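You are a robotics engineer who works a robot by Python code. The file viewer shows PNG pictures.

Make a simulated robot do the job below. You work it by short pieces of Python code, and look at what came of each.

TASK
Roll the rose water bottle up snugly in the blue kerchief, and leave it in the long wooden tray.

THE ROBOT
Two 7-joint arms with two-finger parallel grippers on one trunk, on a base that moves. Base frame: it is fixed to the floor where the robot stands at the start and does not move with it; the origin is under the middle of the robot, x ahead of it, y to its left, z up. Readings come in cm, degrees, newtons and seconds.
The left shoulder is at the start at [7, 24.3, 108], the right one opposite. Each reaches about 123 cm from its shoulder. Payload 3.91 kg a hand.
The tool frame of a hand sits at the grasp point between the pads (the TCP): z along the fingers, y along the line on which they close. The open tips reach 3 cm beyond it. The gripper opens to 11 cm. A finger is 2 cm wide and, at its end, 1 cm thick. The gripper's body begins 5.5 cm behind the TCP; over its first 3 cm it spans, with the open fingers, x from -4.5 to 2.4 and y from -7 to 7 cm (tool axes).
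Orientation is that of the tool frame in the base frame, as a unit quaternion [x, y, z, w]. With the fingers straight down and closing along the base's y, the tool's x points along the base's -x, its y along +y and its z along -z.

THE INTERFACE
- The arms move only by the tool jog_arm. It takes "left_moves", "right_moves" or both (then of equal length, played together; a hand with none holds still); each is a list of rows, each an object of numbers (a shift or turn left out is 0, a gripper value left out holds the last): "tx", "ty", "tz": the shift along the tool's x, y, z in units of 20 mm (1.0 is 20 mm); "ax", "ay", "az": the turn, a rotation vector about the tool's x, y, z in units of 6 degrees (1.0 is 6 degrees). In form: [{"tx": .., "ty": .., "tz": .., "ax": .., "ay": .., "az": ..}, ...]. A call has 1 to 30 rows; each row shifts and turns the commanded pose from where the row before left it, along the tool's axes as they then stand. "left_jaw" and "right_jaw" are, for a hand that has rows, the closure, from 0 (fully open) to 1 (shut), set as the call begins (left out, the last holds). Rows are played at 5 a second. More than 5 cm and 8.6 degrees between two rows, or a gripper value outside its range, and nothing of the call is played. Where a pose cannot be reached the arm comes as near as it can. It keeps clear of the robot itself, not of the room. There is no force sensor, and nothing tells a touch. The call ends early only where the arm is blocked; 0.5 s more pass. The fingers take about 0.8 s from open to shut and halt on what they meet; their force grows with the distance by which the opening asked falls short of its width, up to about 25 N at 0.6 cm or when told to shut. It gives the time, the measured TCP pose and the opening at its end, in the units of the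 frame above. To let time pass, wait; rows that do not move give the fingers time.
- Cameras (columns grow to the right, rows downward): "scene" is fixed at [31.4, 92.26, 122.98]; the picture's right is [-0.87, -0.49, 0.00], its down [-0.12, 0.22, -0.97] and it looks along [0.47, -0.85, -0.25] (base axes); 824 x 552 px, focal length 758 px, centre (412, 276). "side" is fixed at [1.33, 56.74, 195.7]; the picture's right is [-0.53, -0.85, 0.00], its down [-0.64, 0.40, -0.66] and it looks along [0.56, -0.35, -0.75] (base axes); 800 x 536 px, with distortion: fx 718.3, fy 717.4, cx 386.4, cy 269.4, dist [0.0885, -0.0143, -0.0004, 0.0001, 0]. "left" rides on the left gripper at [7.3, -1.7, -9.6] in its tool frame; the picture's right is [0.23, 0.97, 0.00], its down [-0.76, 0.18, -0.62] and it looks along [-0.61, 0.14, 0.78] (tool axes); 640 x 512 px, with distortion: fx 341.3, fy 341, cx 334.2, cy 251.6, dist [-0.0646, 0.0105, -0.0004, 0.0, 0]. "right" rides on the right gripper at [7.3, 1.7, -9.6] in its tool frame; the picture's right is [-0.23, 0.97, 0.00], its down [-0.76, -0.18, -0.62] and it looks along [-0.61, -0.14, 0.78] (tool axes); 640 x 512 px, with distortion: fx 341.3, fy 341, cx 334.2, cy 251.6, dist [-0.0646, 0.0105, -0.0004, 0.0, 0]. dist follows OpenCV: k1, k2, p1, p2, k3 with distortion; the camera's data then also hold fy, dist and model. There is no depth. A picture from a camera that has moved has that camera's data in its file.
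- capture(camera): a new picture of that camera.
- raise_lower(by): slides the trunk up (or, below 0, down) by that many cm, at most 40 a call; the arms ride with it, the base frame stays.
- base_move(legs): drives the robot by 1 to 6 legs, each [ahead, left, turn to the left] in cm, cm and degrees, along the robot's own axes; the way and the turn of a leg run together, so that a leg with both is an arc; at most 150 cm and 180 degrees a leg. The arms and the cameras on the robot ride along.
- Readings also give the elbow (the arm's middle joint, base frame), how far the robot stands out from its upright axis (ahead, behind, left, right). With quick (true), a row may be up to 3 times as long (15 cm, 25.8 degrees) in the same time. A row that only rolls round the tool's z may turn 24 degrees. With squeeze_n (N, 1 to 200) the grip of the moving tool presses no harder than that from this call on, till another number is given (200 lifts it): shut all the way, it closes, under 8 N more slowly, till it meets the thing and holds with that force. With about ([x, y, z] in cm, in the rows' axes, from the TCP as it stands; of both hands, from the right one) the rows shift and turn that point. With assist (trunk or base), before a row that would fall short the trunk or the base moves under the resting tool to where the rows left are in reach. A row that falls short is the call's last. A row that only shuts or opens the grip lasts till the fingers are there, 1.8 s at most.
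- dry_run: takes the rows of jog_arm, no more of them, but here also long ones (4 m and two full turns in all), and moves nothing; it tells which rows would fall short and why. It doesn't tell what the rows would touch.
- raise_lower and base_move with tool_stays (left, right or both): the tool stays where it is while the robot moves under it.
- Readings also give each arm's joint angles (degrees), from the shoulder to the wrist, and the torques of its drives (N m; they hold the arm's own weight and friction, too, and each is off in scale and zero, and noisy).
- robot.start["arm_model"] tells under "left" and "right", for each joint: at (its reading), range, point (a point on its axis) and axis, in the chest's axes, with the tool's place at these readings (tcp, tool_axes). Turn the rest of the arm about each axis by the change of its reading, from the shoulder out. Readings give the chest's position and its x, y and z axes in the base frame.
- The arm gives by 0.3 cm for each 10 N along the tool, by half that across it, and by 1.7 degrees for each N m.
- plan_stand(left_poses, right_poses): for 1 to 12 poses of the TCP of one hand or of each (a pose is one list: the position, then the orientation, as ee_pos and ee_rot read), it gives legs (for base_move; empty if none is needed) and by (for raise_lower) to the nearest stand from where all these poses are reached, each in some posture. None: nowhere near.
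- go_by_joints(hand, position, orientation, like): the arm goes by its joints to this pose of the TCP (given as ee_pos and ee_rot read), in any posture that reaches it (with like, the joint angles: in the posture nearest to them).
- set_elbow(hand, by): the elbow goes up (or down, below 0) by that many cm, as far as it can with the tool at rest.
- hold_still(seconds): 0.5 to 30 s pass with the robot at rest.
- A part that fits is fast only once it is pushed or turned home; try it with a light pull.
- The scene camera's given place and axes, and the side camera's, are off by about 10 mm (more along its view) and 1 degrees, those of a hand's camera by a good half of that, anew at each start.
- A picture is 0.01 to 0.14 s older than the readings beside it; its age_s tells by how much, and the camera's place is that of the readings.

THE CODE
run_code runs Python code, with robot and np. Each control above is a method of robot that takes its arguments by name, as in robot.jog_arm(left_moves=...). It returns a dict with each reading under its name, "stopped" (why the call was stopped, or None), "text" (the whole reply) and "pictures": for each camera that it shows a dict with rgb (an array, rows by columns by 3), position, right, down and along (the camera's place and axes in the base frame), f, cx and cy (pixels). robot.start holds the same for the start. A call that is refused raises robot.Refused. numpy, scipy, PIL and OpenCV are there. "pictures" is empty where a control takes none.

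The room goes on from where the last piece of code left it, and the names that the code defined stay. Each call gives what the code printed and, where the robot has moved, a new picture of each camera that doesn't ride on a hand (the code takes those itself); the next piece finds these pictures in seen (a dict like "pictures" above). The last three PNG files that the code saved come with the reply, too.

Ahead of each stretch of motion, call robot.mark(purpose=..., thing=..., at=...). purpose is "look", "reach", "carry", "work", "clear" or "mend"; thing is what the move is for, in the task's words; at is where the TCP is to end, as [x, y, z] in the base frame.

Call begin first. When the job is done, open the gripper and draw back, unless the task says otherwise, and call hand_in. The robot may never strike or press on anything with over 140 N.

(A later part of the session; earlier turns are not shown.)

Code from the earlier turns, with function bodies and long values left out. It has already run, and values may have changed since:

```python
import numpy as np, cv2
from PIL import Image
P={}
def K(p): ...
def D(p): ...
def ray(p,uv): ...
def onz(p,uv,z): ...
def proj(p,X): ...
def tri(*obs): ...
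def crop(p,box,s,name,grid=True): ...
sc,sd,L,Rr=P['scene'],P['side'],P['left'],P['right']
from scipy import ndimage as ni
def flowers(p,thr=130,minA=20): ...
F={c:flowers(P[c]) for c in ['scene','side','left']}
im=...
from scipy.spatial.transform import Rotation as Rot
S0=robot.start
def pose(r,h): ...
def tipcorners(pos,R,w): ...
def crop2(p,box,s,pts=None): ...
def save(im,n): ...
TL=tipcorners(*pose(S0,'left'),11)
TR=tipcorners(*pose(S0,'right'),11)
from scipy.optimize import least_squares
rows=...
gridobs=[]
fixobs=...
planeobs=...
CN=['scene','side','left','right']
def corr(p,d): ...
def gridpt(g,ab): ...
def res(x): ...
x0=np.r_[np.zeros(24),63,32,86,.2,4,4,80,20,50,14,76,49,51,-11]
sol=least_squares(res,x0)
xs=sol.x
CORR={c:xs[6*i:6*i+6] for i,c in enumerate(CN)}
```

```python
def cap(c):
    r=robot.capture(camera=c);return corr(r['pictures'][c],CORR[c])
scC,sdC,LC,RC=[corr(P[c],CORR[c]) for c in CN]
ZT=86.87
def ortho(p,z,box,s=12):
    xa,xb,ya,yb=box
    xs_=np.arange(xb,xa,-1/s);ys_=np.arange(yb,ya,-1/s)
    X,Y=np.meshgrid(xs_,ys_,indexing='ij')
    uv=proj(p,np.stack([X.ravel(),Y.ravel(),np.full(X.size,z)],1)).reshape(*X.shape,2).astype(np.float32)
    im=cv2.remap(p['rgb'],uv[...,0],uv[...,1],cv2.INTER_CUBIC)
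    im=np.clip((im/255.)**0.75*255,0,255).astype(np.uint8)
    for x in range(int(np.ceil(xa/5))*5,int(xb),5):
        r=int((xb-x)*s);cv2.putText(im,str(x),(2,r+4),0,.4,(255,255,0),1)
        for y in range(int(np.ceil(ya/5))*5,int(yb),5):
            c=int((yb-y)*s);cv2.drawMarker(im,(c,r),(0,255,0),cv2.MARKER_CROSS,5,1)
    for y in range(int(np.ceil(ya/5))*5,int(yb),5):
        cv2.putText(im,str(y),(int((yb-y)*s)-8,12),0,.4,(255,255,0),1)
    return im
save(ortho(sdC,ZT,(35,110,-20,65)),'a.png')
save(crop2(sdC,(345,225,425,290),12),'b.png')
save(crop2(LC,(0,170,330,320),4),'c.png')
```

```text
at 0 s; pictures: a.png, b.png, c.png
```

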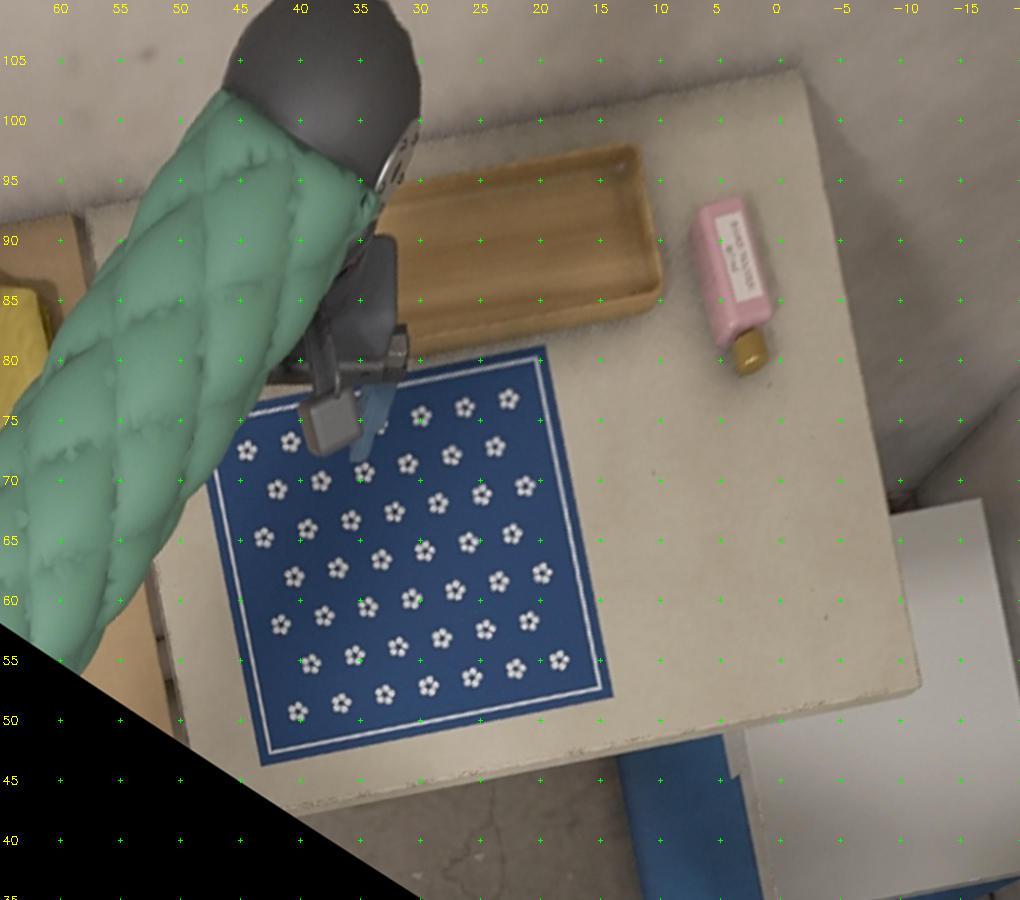

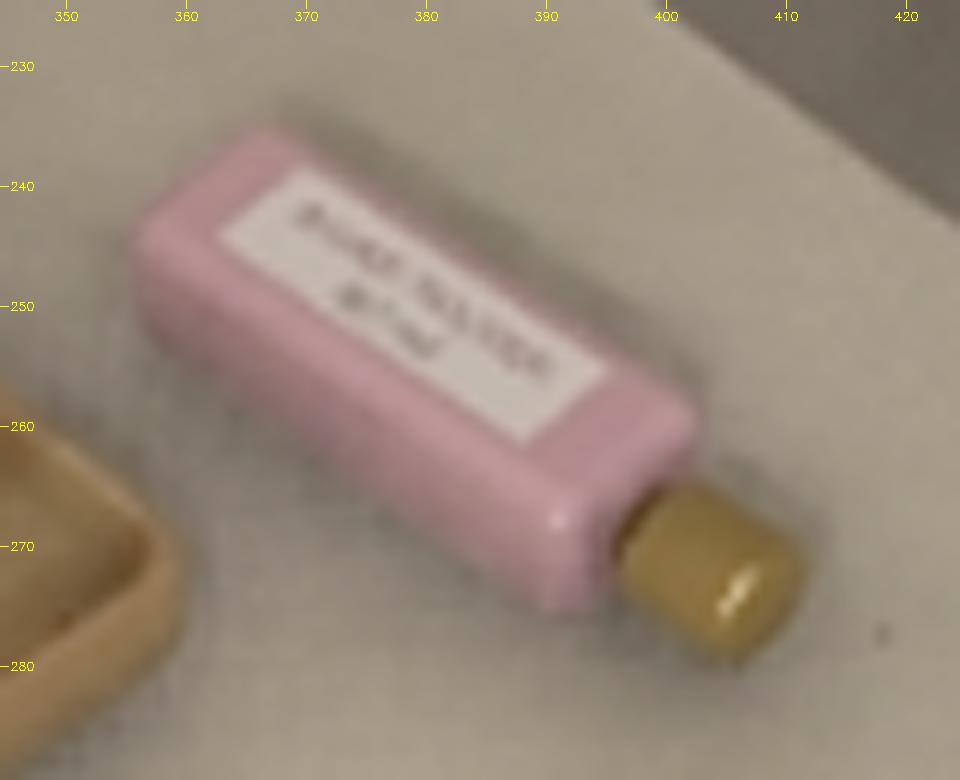

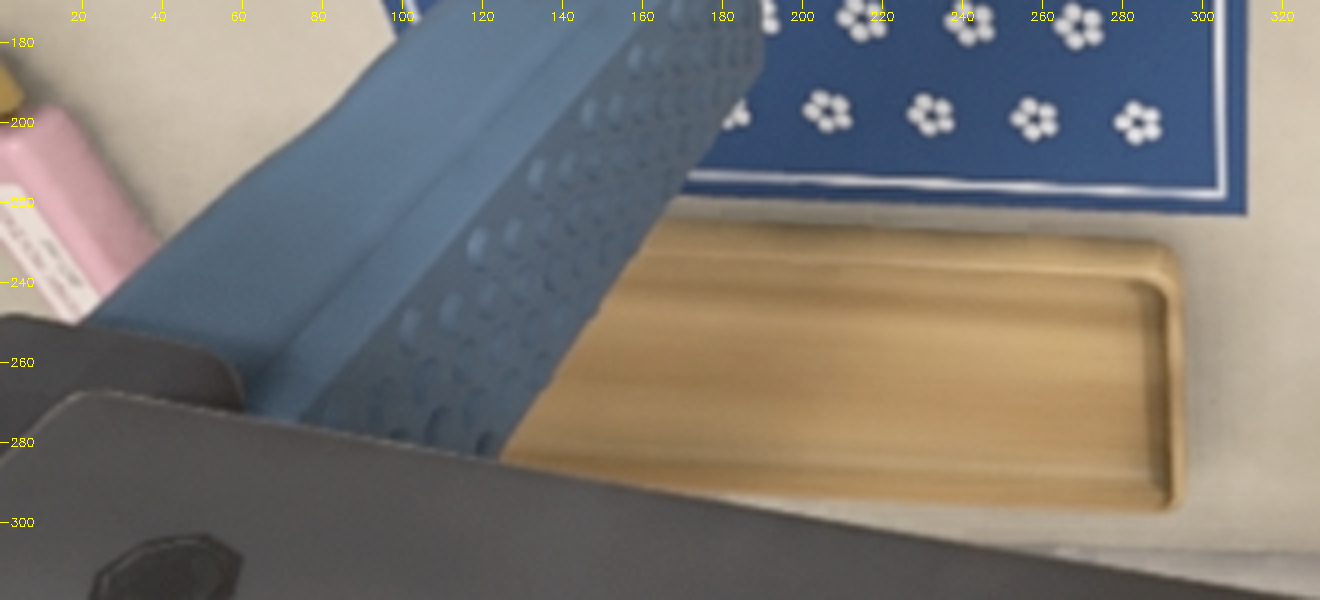

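```python
th=xs[27];KC=np.array([xs[24],xs[25],ZT])
U=np.array([np.cos(th),np.sin(th),0]);V=np.array([-np.sin(th),np.cos(th),0]);Zv=np.array([0,0,1.])
def W(u,v,h=0): return KC+u*U+v*V+h*Zv
def UVH(X): X=np.array(X)-KC;return np.stack([X@U,X@V,X@Zv],-1)
# label corners
lab=[((353.4,327.3),(362.5,244)),((357.3,322.6),(370,238.3)),((406.5,326.5),(395.2,255.2)),((402.6,331.5),(388,261.6))]
for a,b in lab:
    X,e=tri((scC,a),(sdC,b));print(X,UVH(X),e)
print('kerchief',[UVH(onz(sdC,uv,ZT)) for uv in [(328.5,305.7),(440.6,403),(307,522)]],UVH(onz(LC,(311,223),ZT)))
print('table',[UVH(onz(sdC,uv,ZT)) for uv in [(550,335),(360,197),(328,535),(208,464)]])
for h in (2,2.5,3):
  print(h,'tray rim scene',[UVH(onz(scC,uv,ZT+h)) for uv in [(96,456),(216,482),(371,346),(285,336)]])
  print('  side',[UVH(onz(sdC,uv,ZT+h)) for uv in [(320.5,238),(361,271)]],' left',[UVH(onz(LC,uv,ZT+h)) for uv in [(295,237),(295,297)]])
print('tray base',[UVH(onz(scC,uv,ZT)) for uv in [(99,480),(213,503),(370,364)]])
def boxpts(c,L_,w,h,a):
    d=np.array([np.cos(a),np.sin(a),0]);e=np.array([-np.sin(a),np.cos(a),0])
    return np.array([c+d*i*L_/2+e*j*w/2+Zv*k*h for k in (0,1) for i,j in((1,1),(1,-1),(-1,-1),(-1,1))])
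```

```text
[89.18  6.96 90.07] [ 20.28 -28.91   3.2 ] [0.05, 0.05]
[89.88  4.81 90.  ] [ 20.56 -31.16   3.13] [0.04, 0.04]
[82.93  3.13 90.17] [ 13.42 -31.47   3.3 ] [0.03, 0.03]
[82.29  5.27 90.16] [ 13.2  -29.25   3.29] [0.01, 0.01]
kerchief [array([ 15.01, -14.99,  -0.  ]), array([-14.87, -14.95,   0.  ]), array([-14.96,  14.96,   0.  ])] [14.75 14.86  0.  ]
table [array([-18.9 , -40.28,  -0.  ]), array([ 33.69, -40.25,  -0.  ]), array([-18.7 ,  13.93,   0.  ]), array([ 3.56, 20.4 ,  0.  ])]
2 tray rim scene [array([29.07, 11.45,  2.  ]), array([16.05, 11.83,  2.  ]), array([ 16.38, -25.69,   2.  ]), array([ 28.94, -25.42,   2.  ])]
  side [array([ 28.48, -24.55,   2.  ]), array([ 15.95, -24.44,   2.  ])]  left [array([15.97, 12.66,  2.  ]), array([28.68, 12.27,  2.  ])]
2.5 tray rim scene [array([28.36, 12.21,  2.5 ]), array([15.54, 12.59,  2.5 ]), array([ 15.86, -24.37,   2.5 ]), array([ 28.23, -24.11,   2.5 ])]
  side [array([ 28.09, -24.26,   2.5 ]), array([ 15.61, -24.16,   2.5 ])]  left [array([15.6 , 12.72,  2.5 ]), array([28.15, 12.34,  2.5 ])]
3 tray rim scene [array([27.65, 12.98,  3.  ]), array([15.02, 13.35,  3.  ]), array([ 15.34, -23.06,   3.  ]), array([ 27.53, -22.8 ,   3.  ])]
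  side [array([ 27.69, -23.97,   3.  ]), array([ 15.27, -23.87,   3.  ])]  left [array([15.22, 12.78,  3.  ]), array([27.62, 12.4 ,  3.  ])]
tray base [array([28.41, 12.08,  0.  ]), array([16.36, 12.01,  0.  ]), array([ 15.99, -24.34,   0.  ])]
at 0 s; pictures: none, as the robot has not moved
```

```python
ba=th+np.radians(2.6)
bc=W(16.87,-30.2,0)
B=boxpts(bc,10.2,3.9,3.3,ba)
def drawbox(im,p,box,s,B,col=(0,255,0)):
    uv=(proj(p,B)-box[:2]+.5)*s
    for i,j in [(0,1),(1,2),(2,3),(3,0),(4,5),(5,6),(6,7),(7,4),(0,4),(1,5),(2,6),(3,7)]:
        cv2.line(im,tuple(int(x) for x in uv[i]),tuple(int(x) for x in uv[j]),col,1,cv2.LINE_AA)
    return im
bd=np.array([np.cos(ba),np.sin(ba),0])
Cp=boxpts(bc-bd*6.8+Zv*.4,2.2,2.5,2.5,ba)
b1=(345,225,425,290);b2=(330,310,450,365)
save(drawbox(drawbox(crop2(sdC,b1,12),sdC,b1,12,B),sdC,b1,12,Cp),'a.png')
save(drawbox(drawbox(crop2(scC,b2,10),scC,b2,10,B),scC,b2,10,Cp),'b.png')
import inspect
for f in ['jog_arm','dry_run','mark','plan_stand','go_by_joints']:
    try: print(f,inspect.signature(getattr(robot,f)))
    except Exception as e: print(f,e)
```

```text
jog_arm (**given)
dry_run (**given)
mark (**given)
plan_stand (**given)
go_by_joints (**given)
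at 0 s; pictures: a.png, b.png
```

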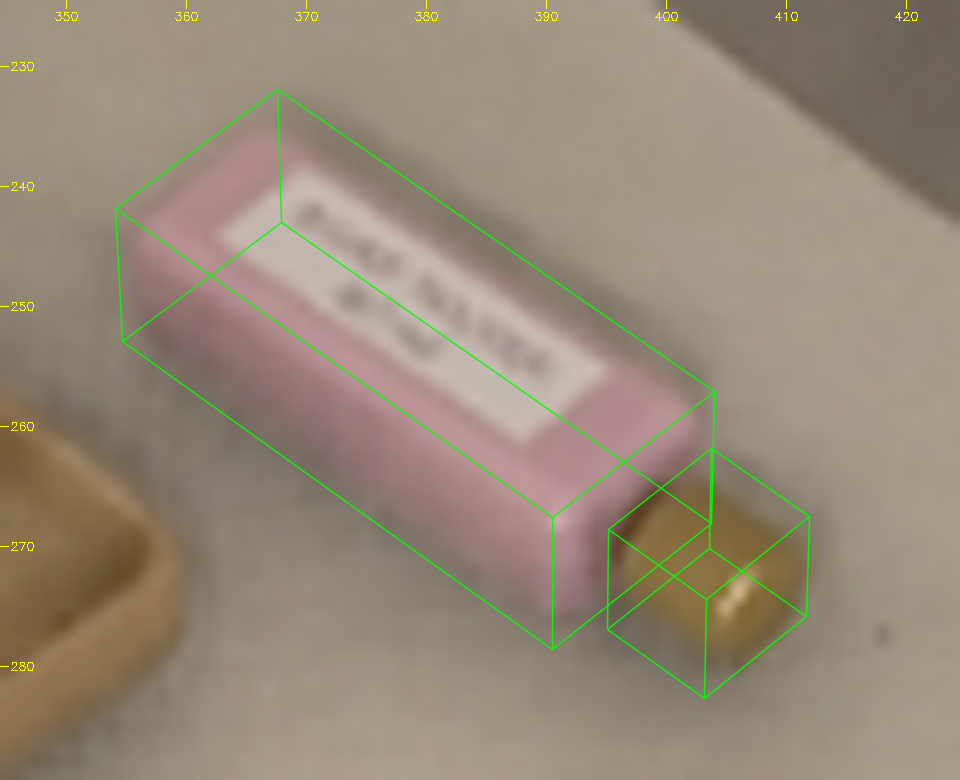

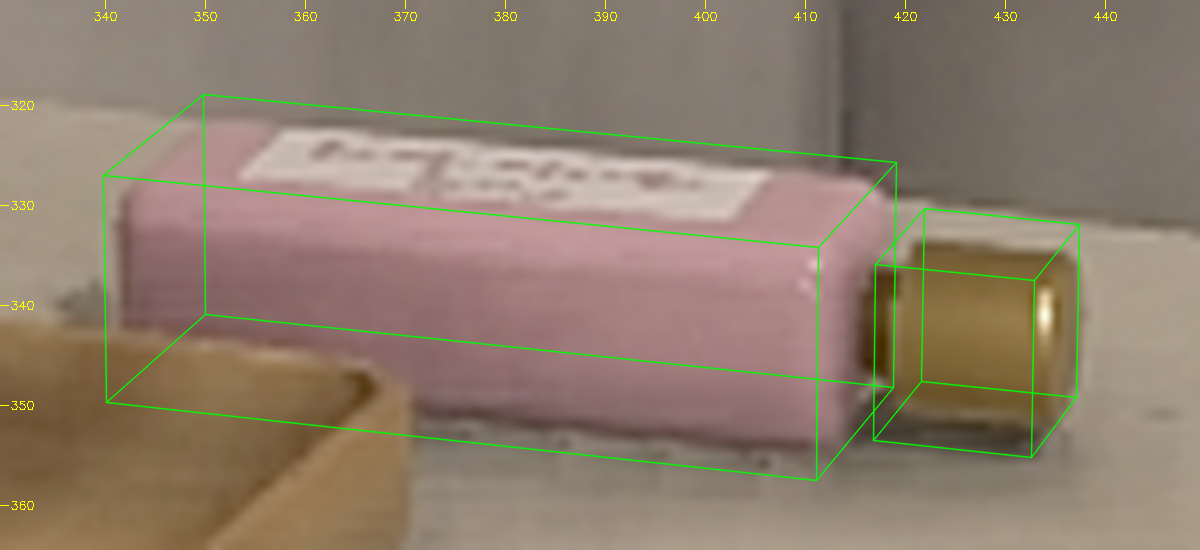

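```python
from scipy.interpolate import PchipInterpolator
def Rd(yaw,tilt=0.,axis=None):
    """fingers down; tool x at azimuth yaw (deg, from U); tilt: turn about axis (default V; + leans the wrist toward +U)"""
    a=th+np.radians(yaw);x=np.array([np.cos(a),np.sin(a),0]);z=-Zv;y=np.cross(z,x)
    R=np.stack([x,y,z],1)
    return Rot.from_rotvec((V if axis is None else axis)*np.radians(tilt)).as_matrix()@R
CMD={'left':pose(S0,'left'),'right':pose(S0,'right')}
def path(start,wps):
    """wps: (row index, pos, R). Smooth, eased at both ends."""
    ts=[0]+[w[0] for w in wps];ps=[start[0]]+[np.array(w[1],float) for w in wps];Rs=[start[1]]+[w[2] for w in wps]
    ang=[0.]
    for i in range(1,len(Rs)): ang.append(ang[-1]+Rot.from_matrix(Rs[i-1].T@Rs[i]).magnitude()+1e-7)
    T=[-1]+ts+[ts[-1]+1]
    pl=np.array([UVH(p) for p in ps])
    fp=PchipInterpolator(T,np.vstack([pl[0],pl,pl[-1]]));fa=PchipInterpolator(T,[ang[0]]+ang+[ang[-1]])
    from scipy.spatial.transform import Slerp
    sl=Slerp(ang,Rot.from_matrix(np.array(Rs)))
    return [(W(*fp(t)),sl(np.clip(fa(t),0,ang[-1])).as_matrix()) for t in range(1,ts[-1]+1)]
def torows(start,poses):
    out=[];p,R=start
    for q,S in poses:
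        t=R.T@(q-p)/2;a=np.degrees(Rot.from_matrix(R.T@S).as_rotvec())/6
        out.append(dict(tx=float(t[0]),ty=float(t[1]),tz=float(t[2]),ax=float(a[0]),ay=float(a[1]),az=float(a[2])))
        p,R=q,S
    return out
def lim(rows): return round(max(2*np.linalg.norm([r['tx'],r['ty'],r['tz']]) for r in rows),2),round(max(6*np.linalg.norm([r['ax'],r['ay'],r['az']]) for r in rows),2)
def report(r):
    for h in('left','right'):
        p,R=pose(r,h)
        print(h,'uvh',UVH(p),'err',UVH(p)-UVH(CMD[h][0]),'rot err %.2f'%np.degrees(Rot.from_matrix(CMD[h][1].T@R).magnitude()),'w',r[h+'_width'],'q',r[h+'_joint angles'],'elb',r[h+'_elbow'])
    print('t',r['time_s'],'stopped',r['stopped'],'chest',r['chest position'])
LAST=S0
def go(left=None,right=None,raw=False,quiet=False,**kw):
    global LAST
    args={};ends={}
    for h,w in(('left',left),('right',right)):
        if w is not None:
            ps=w if raw else path(CMD[h],w);args[h+'_moves']=torows(CMD[h],ps);ends[h]=ps[-1]
    r=robot.jog_arm(**args,**kw);CMD.update(ends);LAST=r
    if not quiet or r['stopped']: report(r)
    return r
def dry(left=None,right=None):
    args={}
    for h,w in(('left',left),('right',right)):
        if w is not None: args[h+'_moves']=torows(CMD[h],[(np.array(a[-2],float),a[-1]) for a in w])
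    r=robot.dry_run(**args);print(r['text']);return r
def jaw(w): return float(np.clip(1-w/11,0,1))
gy=182.6
g=bc-bd*0.5
for sgn in (1,-1):
    r=dry(right=[(g+Zv*12,Rd(gy)),(g+Zv*3.6,Rd(gy)),(g+Zv*12,Rd(gy)),(W(-1.5,0,10),Rd(180+90*sgn)),(W(-1.5,0,3.6),Rd(180+90*sgn)),(W(-1.5,0,12),Rd(180+90*sgn)),(W(-14,-9,3),Rd(180+90*sgn))])
    print({k:v for k,v in r.items() if k not in('text','pictures')})
    r=dry(left=[(W(-14,9,10),Rd(180+90*sgn)),(W(-14,9,3),Rd(180+90*sgn)),(W(-5,9,13),Rd(180+90*sgn)),(W(2,9,4),Rd(180+90*sgn))])
```

```text
right hand would fall short: row 4, 5, 6, 7 (row 4: joint 7 at its end (1 is at the shoulder); short by 8.7 cm and 22.0 degrees; another posture of the arm reaches the last pose; with assist the robot looks for a place from which the rows are in reach)
{'stopped': None, 'right hand would fall short': 'row 4, 5, 6, 7 (row 4: joint 7 at its end (1 is at the shoulder); short by 8.7 cm and 22.0 degrees; another posture of the arm reaches the last pose; with assist the robot looks for a place from which the rows are in reach)'}
every row is in reach
every row is in reach
{'stopped': None, 'every row is in reach': ''}
every row is in reach
at 0 s; pictures: scene, side
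```

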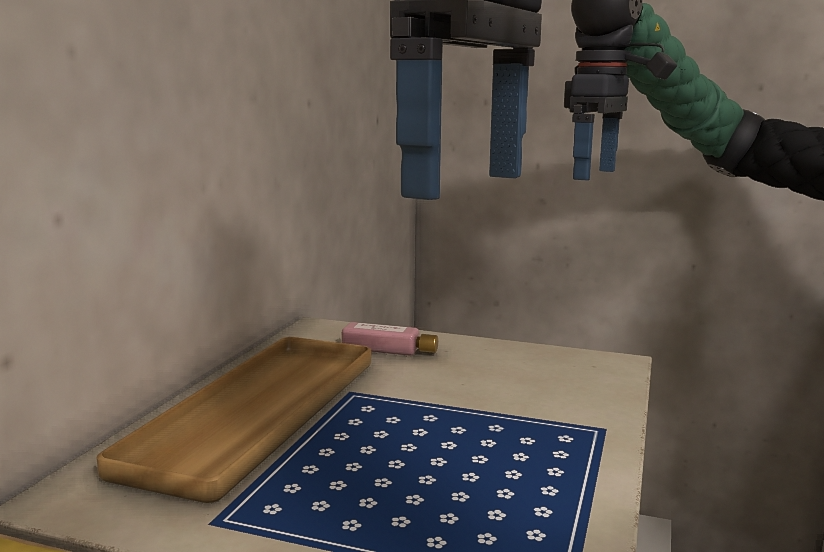

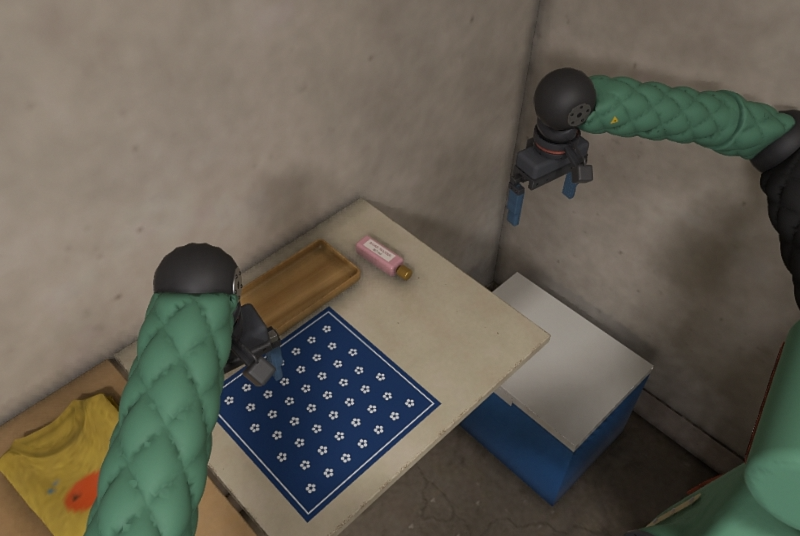

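```python
print(UVH(CMD['right'][0]),UVH(CMD['left'][0]))
robot.mark(purpose='reach',thing='rose water bottle',at=list(map(float,g+Zv*3.5)))
wp=[(8,W(*(UVH(g)+[-2.5,-1,15])),Rd(gy-1)),(12,g+Zv*9,Rd(gy))]
print(lim(torows(CMD['right'],path(CMD['right'],wp))))
r=go(right=wp,right_jaw=jaw(6.5))
R1=cap('right')
im=crop2(R1,(0,0,640,400),2);im=drawbox(im,R1,(0,0),2,B);im=drawbox(im,R1,(0,0),2,Cp);save(im,'a.png')
```

```text
[ -9.39 -43.44  27.07] [-7.01 17.42 32.63]
(np.float64(5.04), np.float64(2.23))
Traceback (most recent call last):
  File "code10", line 6, in <module>
    r=go(right=wp,right_jaw=jaw(6.5))
  File "code9", line 40, in go
    r=robot.jog_arm(**args,**kw);CMD.update(ends);LAST=r
Refused: row 5 steps farther than a row can; nothing moved
at 0 s; pictures: scene, side
```

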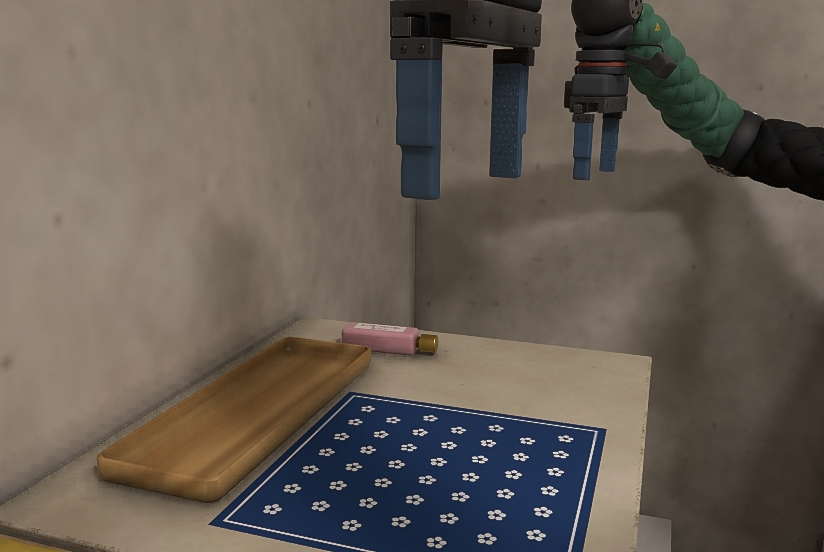

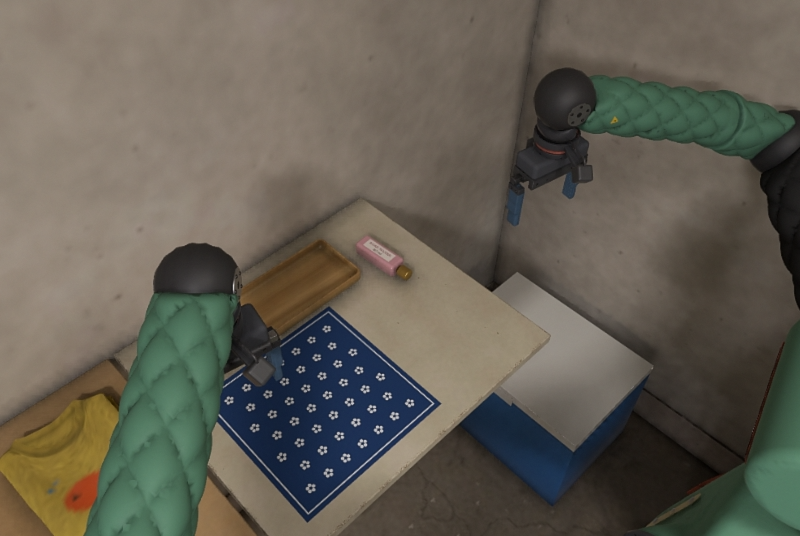

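```python
wp=[(10,W(*(UVH(g)+[-2.5,-1,15])),Rd(gy-1)),(14,g+Zv*9,Rd(gy))]
print(lim(torows(CMD['right'],path(CMD['right'],wp))))
r=go(right=wp,right_jaw=jaw(6.5))
R1=cap('right')
im=crop2(R1,(0,0,640,400),2);im=drawbox(im,R1,(0,0),2,B);im=drawbox(im,R1,(0,0),2,Cp);save(im,'a.png')
```

```text
(np.float64(4.0), np.float64(1.78))
left uvh [-7.   17.44 32.64] err [0.01 0.03 0.01] rot err 0.16 w 10.99 q [2.0, 116.7, 19.6, 118.4, 123.4, -94.2, 34.0] elb [9.86, 71.95, 133.3]
right uvh [ 16.3  -30.09   9.13] err [-0.07  0.13  0.13] rot err 0.34 w 6.48 q [95.5, 19.1, -89.5, 82.5, -85.2, 92.6, -129.8] elb [59.02, -38.16, 112.64]
t 4.1 stopped None chest [0.87, 0.42, 107.56]
at 4 s; pictures: scene, side, a.png
```

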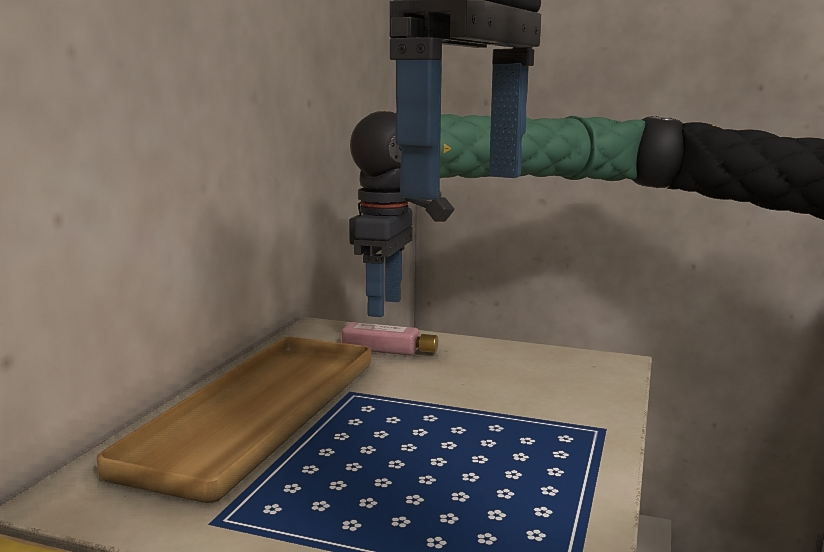

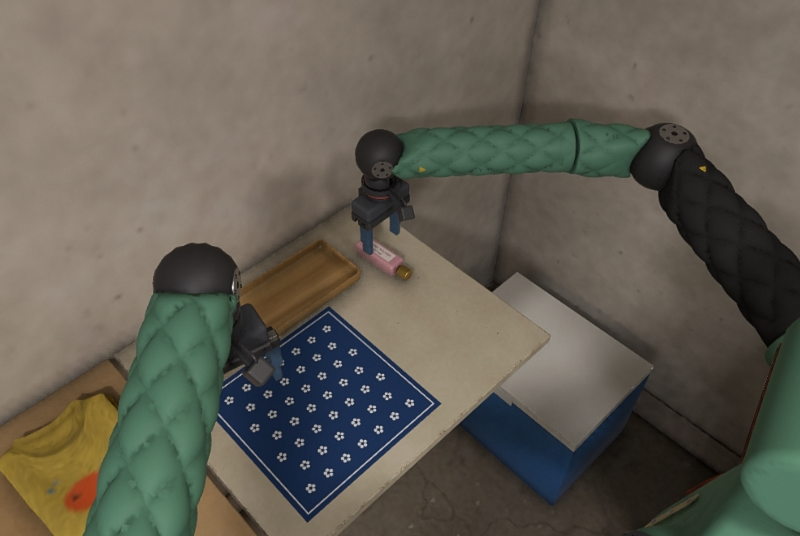

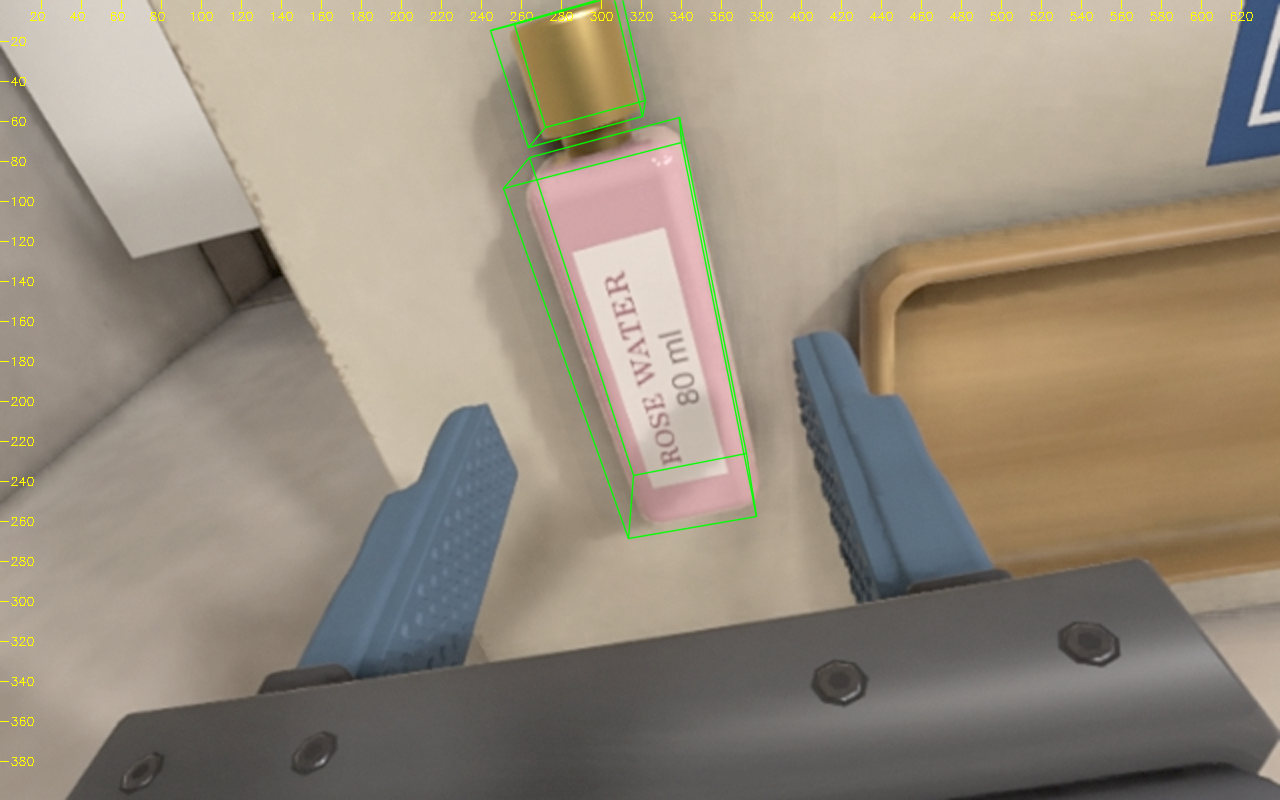

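```python
labR=[(362.7,236),(325.5,243.5),(285.5,125.5),(332,113.5)]
pts=[]
for (a,b),c in zip(lab,labR):
    X,e=tri((scC,a),(sdC,b),(R1,c));print(UVH(X),e);pts.append(X)
g2=g+V*0.1
r=go(right=[(5,g2+Zv*3.6,Rd(gy))])
r=go(right=[(1,g2+Zv*3.6,Rd(gy))],right_jaw=1.0,squeeze_n=18)
R2=cap('right');save(crop2(R2,(0,0,640,400),2),'a.png')
```

```text
[ 20.2  -28.75   3.29] [0.06, 0.09, 0.05]
[ 20.42 -30.94   3.24] [0.07, 0.12, 0.1]
[ 13.4  -31.35   3.37] [0.05, 0.07, 0.08]
[ 13.23 -29.19   3.32] [0.06, 0.06, 0.11]
left uvh [-7.   17.45 32.63] err [0.01 0.04 0.  ] rot err 0.16 w 10.99 q [2.0, 116.7, 19.6, 118.4, 123.4, -94.2, 34.0] elb [9.54, 72.14, 133.21]
right uvh [ 16.15 -30.04   3.73] err [-0.22  0.08  0.13] rot err 0.40 w 6.48 q [92.6, 19.1, -91.0, 83.0, -87.7, 89.8, -129.5] elb [59.17, -38.5, 110.24]
t 5.7 stopped None chest [0.87, 0.44, 107.56]
left uvh [-6.99 17.45 32.64] err [0.02 0.04 0.01] rot err 0.16 w 10.99 q [2.0, 116.7, 19.6, 118.4, 123.4, -94.2, 34.0] elb [9.54, 72.14, 133.21]
right uvh [ 16.19 -30.05   3.74] err [-0.18  0.07  0.14] rot err 0.33 w 3.82 q [92.6, 19.2, -91.0, 83.1, -87.8, 89.8, -129.4] elb [59.17, -38.5, 110.24]
t 7.6 stopped None chest [0.89, 0.43, 107.56]
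at 8 s; pictures: scene, side, a.png
```

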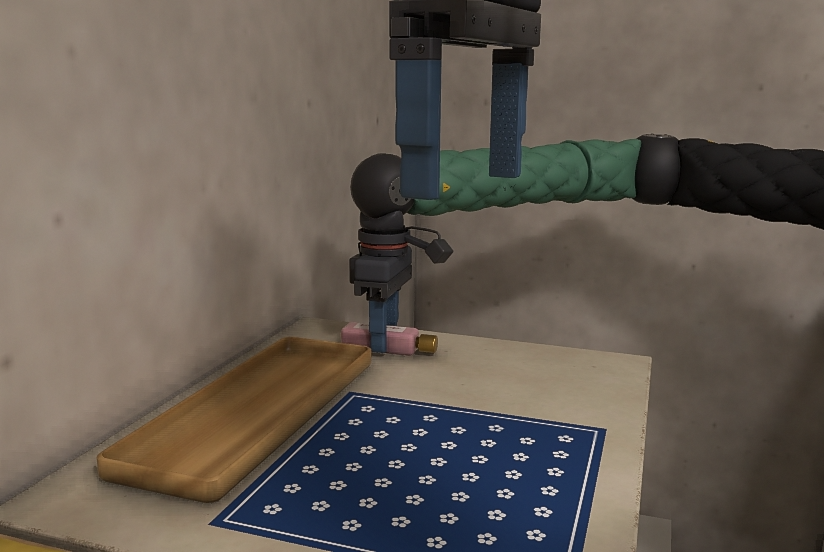

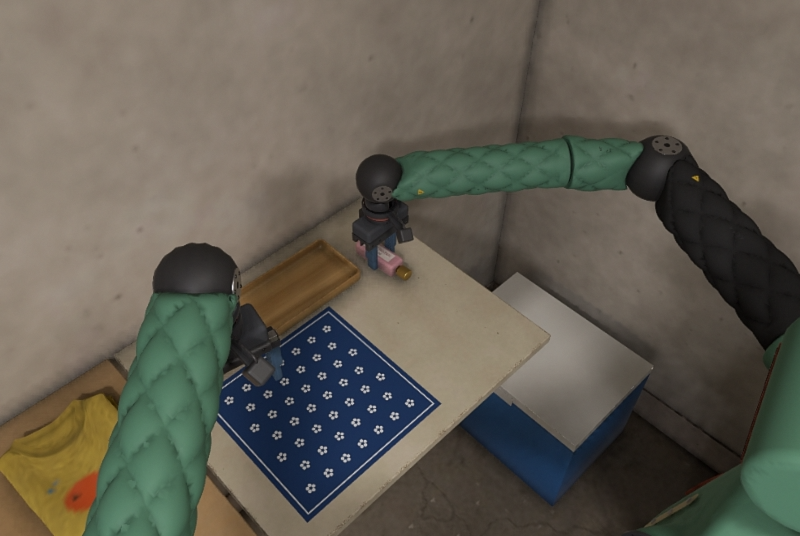

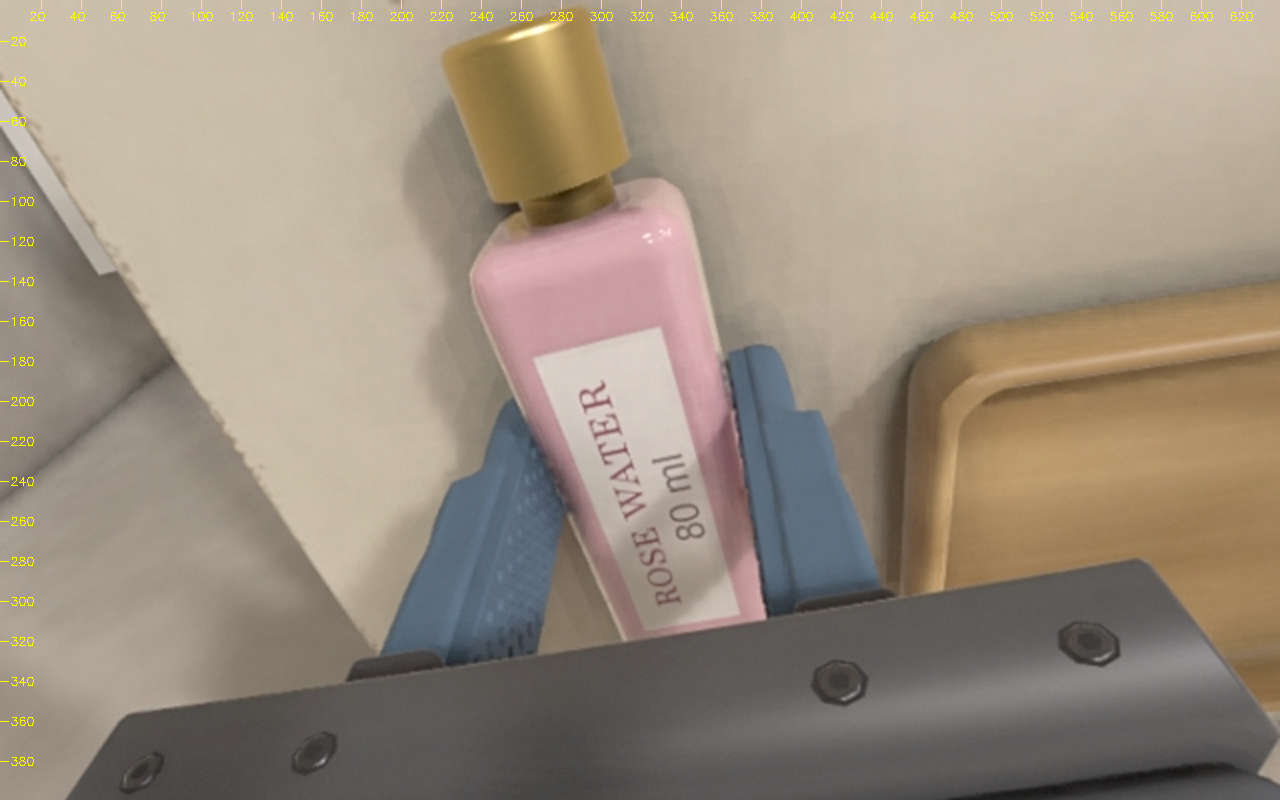

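```python
pl=W(-1.5,-0.9,3.72)
robot.mark(purpose='carry',thing='rose water bottle onto the blue kerchief',at=list(map(float,pl)))
wp=[(4,W(15.3,-29.5,8.5),Rd(gy-3)),(11,W(6,-15,11.5),Rd(136)),(18,W(-1.2,-1.8,7.5),Rd(92)),(23,pl,Rd(90))]
print(lim(torows(CMD['right'],path(CMD['right'],wp))))
r=go(right=wp)
R3=cap('right');save(crop2(R3,(0,0,640,400),2),'a.png')
S3=cap('scene');save(crop2(S3,(300,300,620,552),4),'b.png')
```

```text
(np.float64(3.15), np.float64(8.11))
left uvh [-6.99 17.46 32.63] err [0.02 0.05 0.  ] rot err 0.16 w 10.99 q [1.7, 116.9, 19.7, 118.6, 123.3, -93.9, 34.2] elb [9.79, 72.07, 133.89]
right uvh [-1.54 -0.85  3.87] err [-0.04  0.05  0.15] rot err 0.14 w 3.82 q [96.8, -0.4, -94.4, 93.6, -84.2, 84.9, -7.5] elb [60.73, -20.04, 114.01]
t 12.5 stopped None chest [0.95, 0.6, 108.05]
at 13 s; pictures: scene, side, a.png, b.png
```

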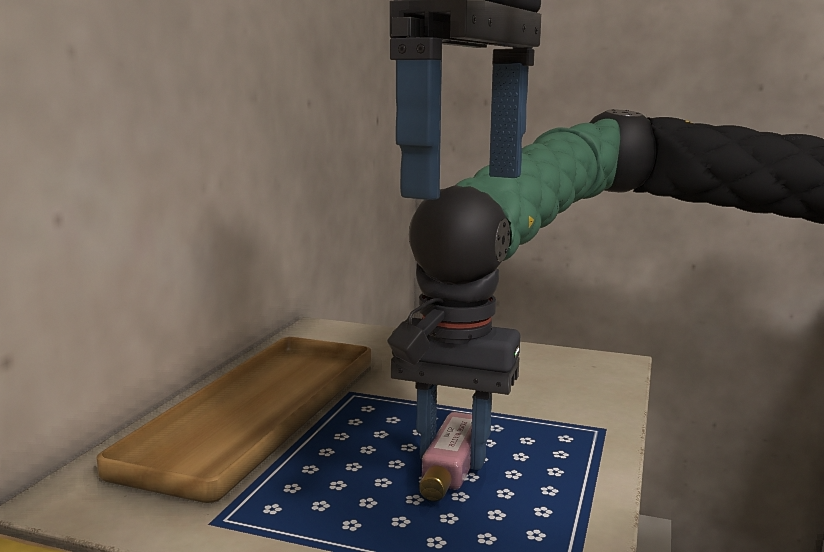

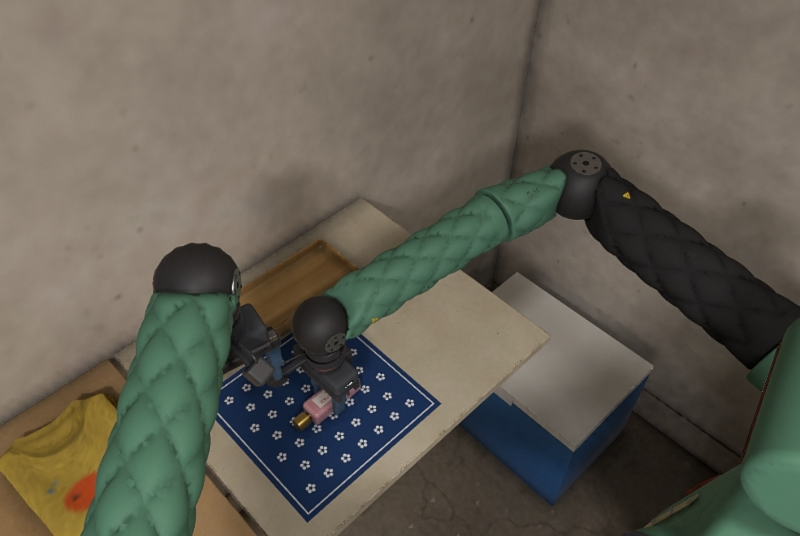

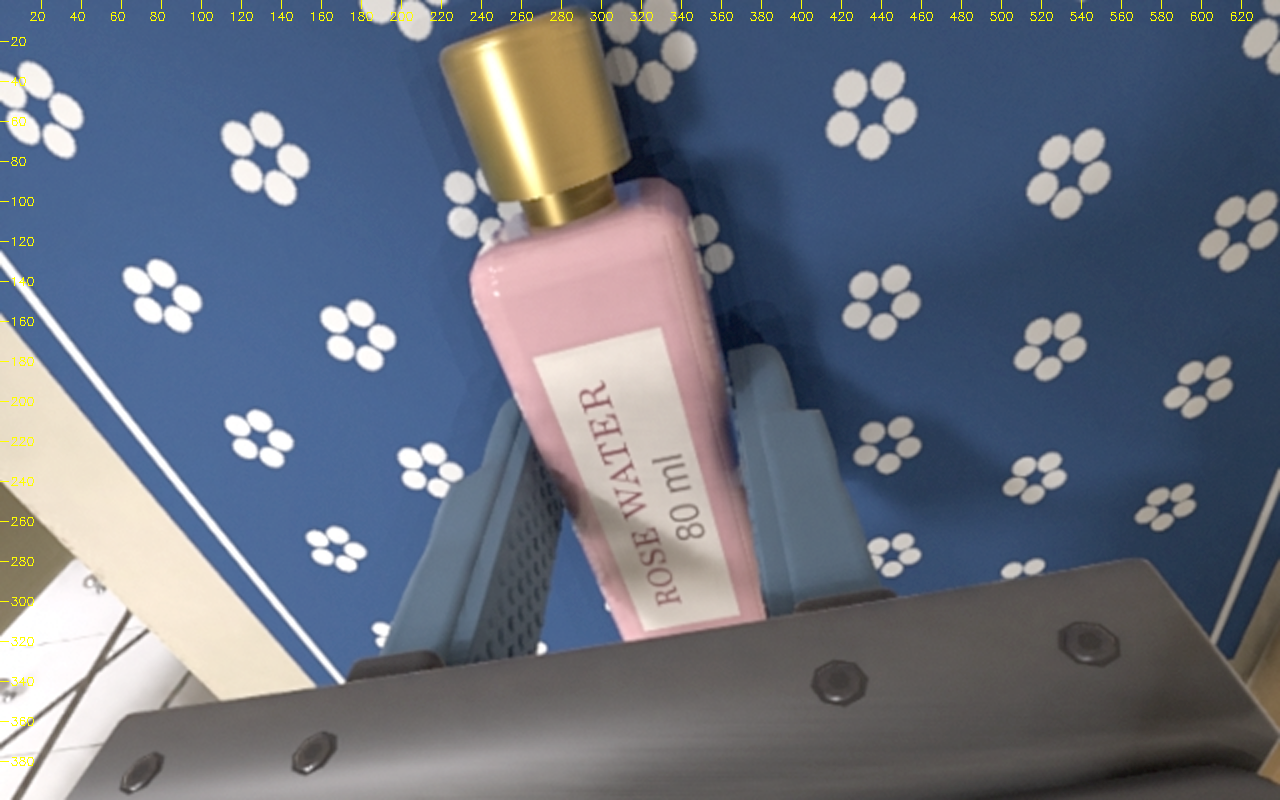

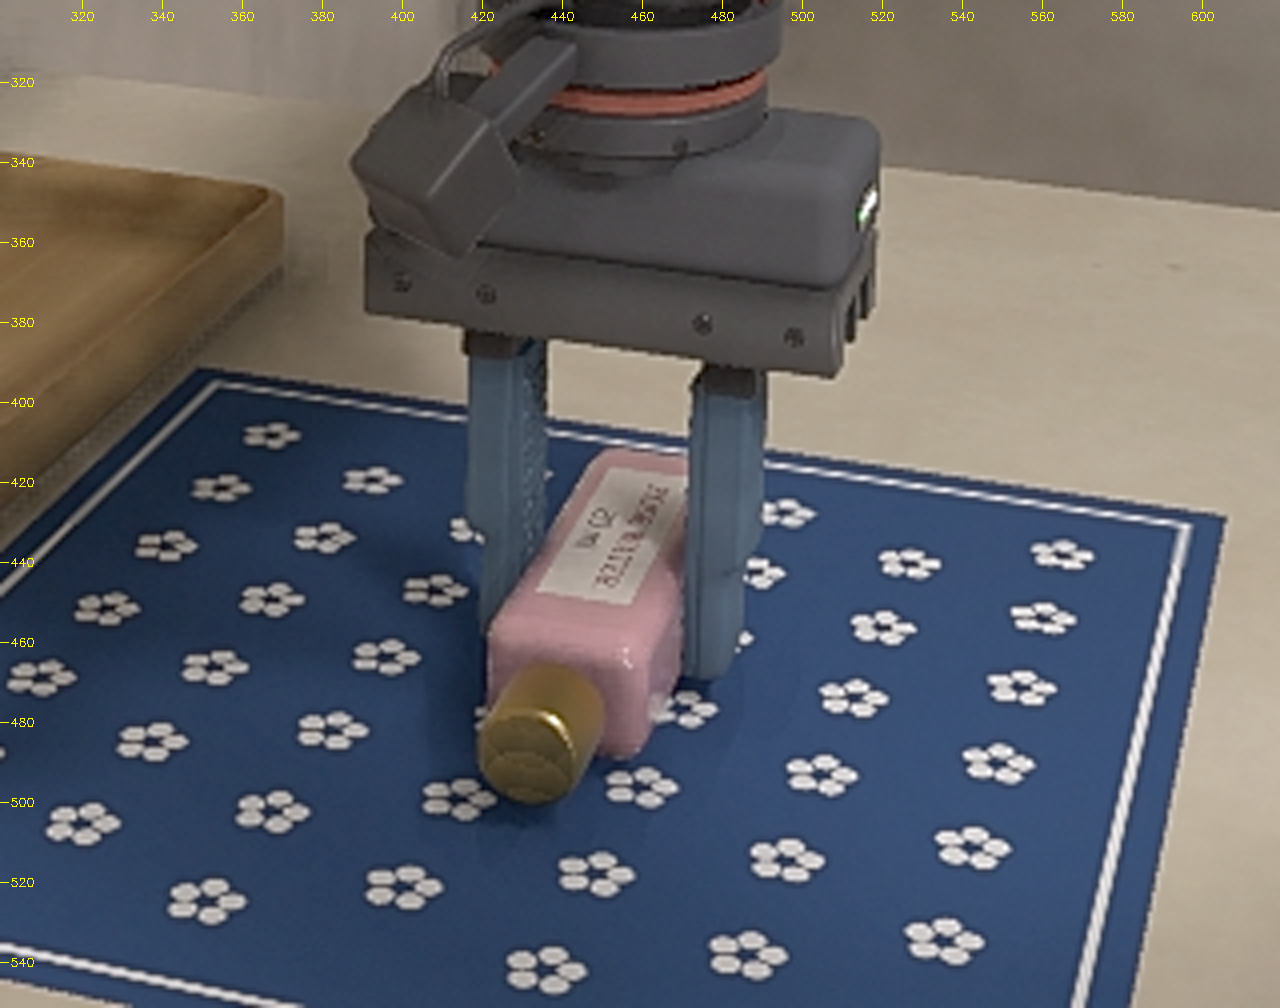

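```python
def flowers_close(p,ab_list,g,rad=1.3):
    # centroid of white petals around each predicted flower, worked in the cloth plane
    out=[]
    for ab in ab_list:
        X=gridpt(g,ab);s=np.arange(-rad,rad+1e-6,0.05);A,Bb=np.meshgrid(s,s,indexing='ij')
        pts=X+A.ravel()[:,None]*U+Bb.ravel()[:,None]*V
        if ((pts-p['position'])@p['along']).min()<1: continue
        uv=proj(p,pts)
        if uv.min()<0 or uv[:,0].max()>p['rgb'].shape[1]-1 or uv[:,1].max()>p['rgb'].shape[0]-1: continue
        im=cv2.remap(p['rgb'],uv[:,0].reshape(A.shape).astype(np.float32),uv[:,1].reshape(A.shape).astype(np.float32),cv2.INTER_LINEAR).astype(float)
        blue=(im[...,2]>im[...,0]*1.45);wh=(im[...,0]>110)&(abs(im[...,0]-im[...,2])<35)
        if blue.mean()+wh.mean()<0.9 or not .12<wh.mean()<.32: continue
        Y=X+A[wh].mean()*U+Bb[wh].mean()*V
        out.append((ab,proj(p,Y)[0],wh.mean()))
    return out
ABS=[(3-r,j+0.5*(r%2)-3) for r in range(7) for j in range(7-r%2)]
raw3=robot.capture(camera='right')['pictures']['right']
o=flowers_close(R3,ABS,xs[24:30]);print(len(o),np.round([a[2] for a in o],2))
med=np.median([a[2] for a in o]);o=[a for a in o if abs(a[2]-med)<0.02]
for ab,uv,_ in o: gridobs.append(('right',raw3,ab,uv))
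sol=least_squares(res,xs,loss='soft_l1');xs2=sol.x
print(xs2[:24].reshape(4,6));print(xs2[24:30],np.degrees(xs2[27]))
print('rms',np.sqrt(np.mean(sol.fun**2)),'sd',np.sqrt(np.diag(np.linalg.inv(sol.jac.T@sol.jac)))[24:30])
print(sol.fun[24+2*(len(gridobs)-len(o)):].reshape(-1,2).T)
```

```text
12 [0.16 0.18 0.18 0.18 0.15 0.18 0.22 0.21 0.21 0.21 0.21 0.21]
[[-0.49 -0.37  3.33  0.08 -0.25 -0.71]
 [-0.52  0.02  0.24  0.65  0.32  0.48]
 [ 0.4   0.02  0.57 -0.59 -0.37 -0.72]
 [ 0.56  0.05 -0.17  0.39  0.04 -0.1 ]]
[63.8  31.32 86.82  0.19  3.7   3.71] 11.055513684687185
rms 0.40666443819003223 sd [0.03 0.04 0.07 0.   0.01 0.01]
[[-0.09 -0.06  0.3  -0.25 -0.09 -0.93  0.44  0.32  1.05 -1.5   0.06 -0.42  0.78 -0.17  0.41  0.02  0.   -0.    0.39 -0.28 -0.17 -0.62 -0.24 -0.39
  -0.42  0.71  0.57  0.19 -1.18  1.2   2.14 -0.44 -0.52 -0.51  0.   -0.53 -0.16  0.16  0.41  0.43 -0.16  0.22]
 [ 0.89  0.35 -0.63 -0.08 -0.03 -0.66 -0.08  0.07 -0.45  0.3  -0.15 -0.15 -0.09 -0.71 -0.73 -0.19 -0.94  0.13  0.31  0.07  0.05 -0.04  0.36  0.46
   0.58 -1.24 -0.11 -0.06  1.33  0.06  0.9  -0.14  0.33  0.06  0.5  -0.38 -0.14  0.31 -0.05  0.97  0.27  0.02]]
at 13 s; pictures: none, as the robot has not moved
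```

```python
CORR={c:xs2[6*i:6*i+6] for i,c in enumerate(CN)}
UP=-12.85;VL,VR=9.4,-9.6
robot.mark(purpose='clear',thing='rose water bottle',at=list(map(float,W(-1.5,-0.9,8))))
r=go(right=[(1,pl,Rd(90))],right_jaw=jaw(5.4),quiet=True)
robot.mark(purpose='reach',thing='near hem of the blue kerchief',at=list(map(float,W(UP,VR,2.7))))
wr=[(4,W(-1.7,-1.1,7.8),Rd(90)),(9,W(-8,-6.5,8.6),Rd(90)),(15,W(UP,VR,5.5),Rd(90))]
wl=[(8,W(-11,14,18),Rd(125)),(15,W(UP,VL,5.5),Rd(90))]
print(lim(torows(CMD['right'],path(CMD['right'],wr))),lim(torows(CMD['left'],path(CMD['left'],wl))))
d=dry(left=wl,right=wr)
if 'every row' in d['text']:
    r=go(left=wl,right=wr,left_jaw=jaw(3.1))
    def hands(name='a.png',box=(0,0,640,400),s=1):
        global HL,HR
        HL,HR=cap('left'),cap('right')
        save(np.hstack([crop2(HL,box,s),crop2(HR,box,s)]),name)
    hands()
```

```text
(np.float64(2.14), np.float64(0.0)) (np.float64(2.58), np.float64(7.28))
Traceback (most recent call last):
  File "code15", line 10, in <module>
    d=dry(left=wl,right=wr)
  File "code9", line 47, in dry
    r=robot.dry_run(**args);print(r['text']);return r
Refused: give rows for one hand, or as many for the one as for the other
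at 13 s; pictures: scene, side
```

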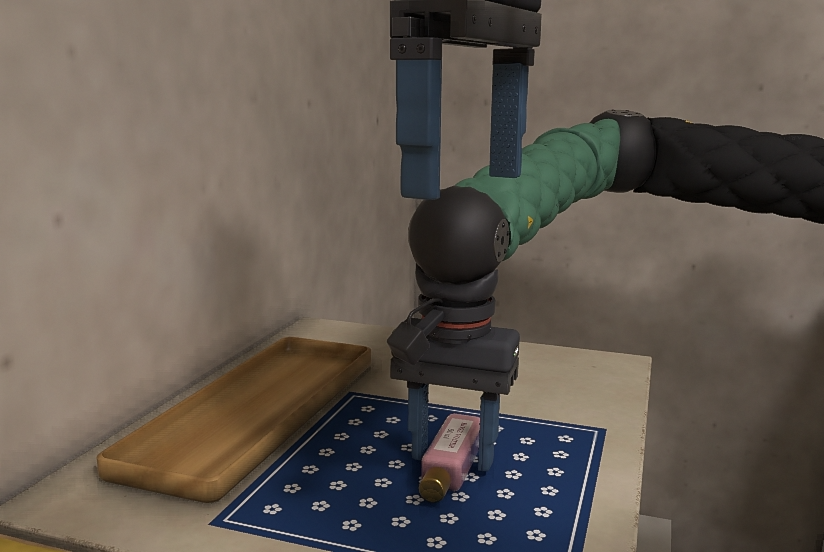

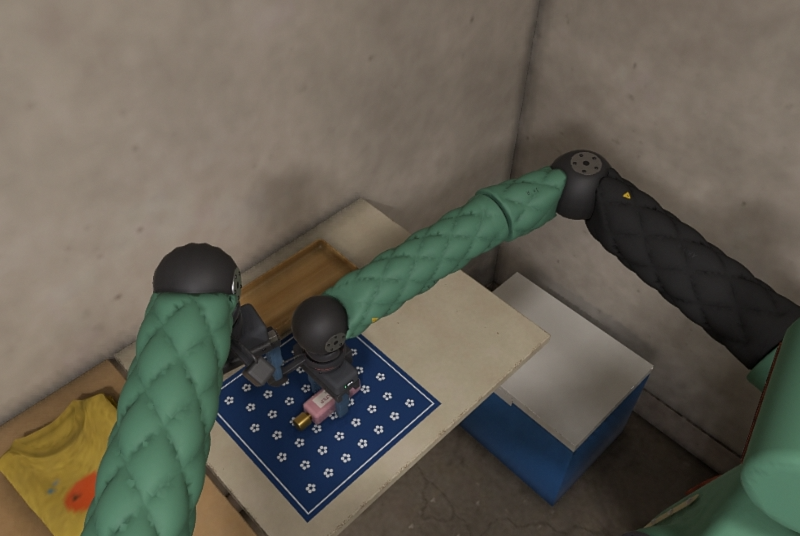

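```python
def dry(left=None,right=None,raw=False):
    args={}
    for h,w in(('left',left),('right',right)):
        if w is not None: args[h+'_moves']=torows(CMD[h],w if raw else path(CMD[h],w))
    r=robot.dry_run(**args);print(r['text'],[lim(a) for a in args.values()]);return 'every row' in r['text']
def hands(name='a.png',box=(0,0,640,400),s=1):
    global HL,HR
    HL,HR=cap('left'),cap('right')
    save(np.hstack([crop2(HL,box,s),crop2(HR,box,s)]),name)
if dry(left=wl,right=wr):
    r=go(left=wl,right=wr,left_jaw=jaw(3.1))
    hands()
    save(np.hstack([ortho(HL,86.82,(40,65,15,50),18),ortho(HR,86.82,(40,65,0,35),18)]),'b.png')
    print(r['left_joint torques'],r['right_joint torques'])
```

```text
every row is in reach [(np.float64(2.58), np.float64(7.28)), (np.float64(2.14), np.float64(0.0))]
left uvh [-12.87   9.43   5.83] err [-0.02  0.03  0.33] rot err 0.29 w 3.05 q [-21.0, 109.5, 19.8, 138.7, 100.1, -75.0, -24.5] elb [17.13, 74.77, 124.75]
right uvh [-13.    -9.56   5.55] err [-0.15  0.04  0.05] rot err 0.14 w 5.4 q [99.1, 10.1, -93.3, 114.6, -83.2, 84.8, 2.9] elb [60.45, -29.63, 116.1]
t 17.3 stopped None chest [0.79, 0.44, 107.92]
[24.98, 23.37, 13.06, -6.27, -0.42, -0.36, -0.6] [43.63, 2.55, 14.82, 2.18, 0.32, 0.22, 0.09]
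at 17 s; pictures: scene, side, a.png, b.png
```

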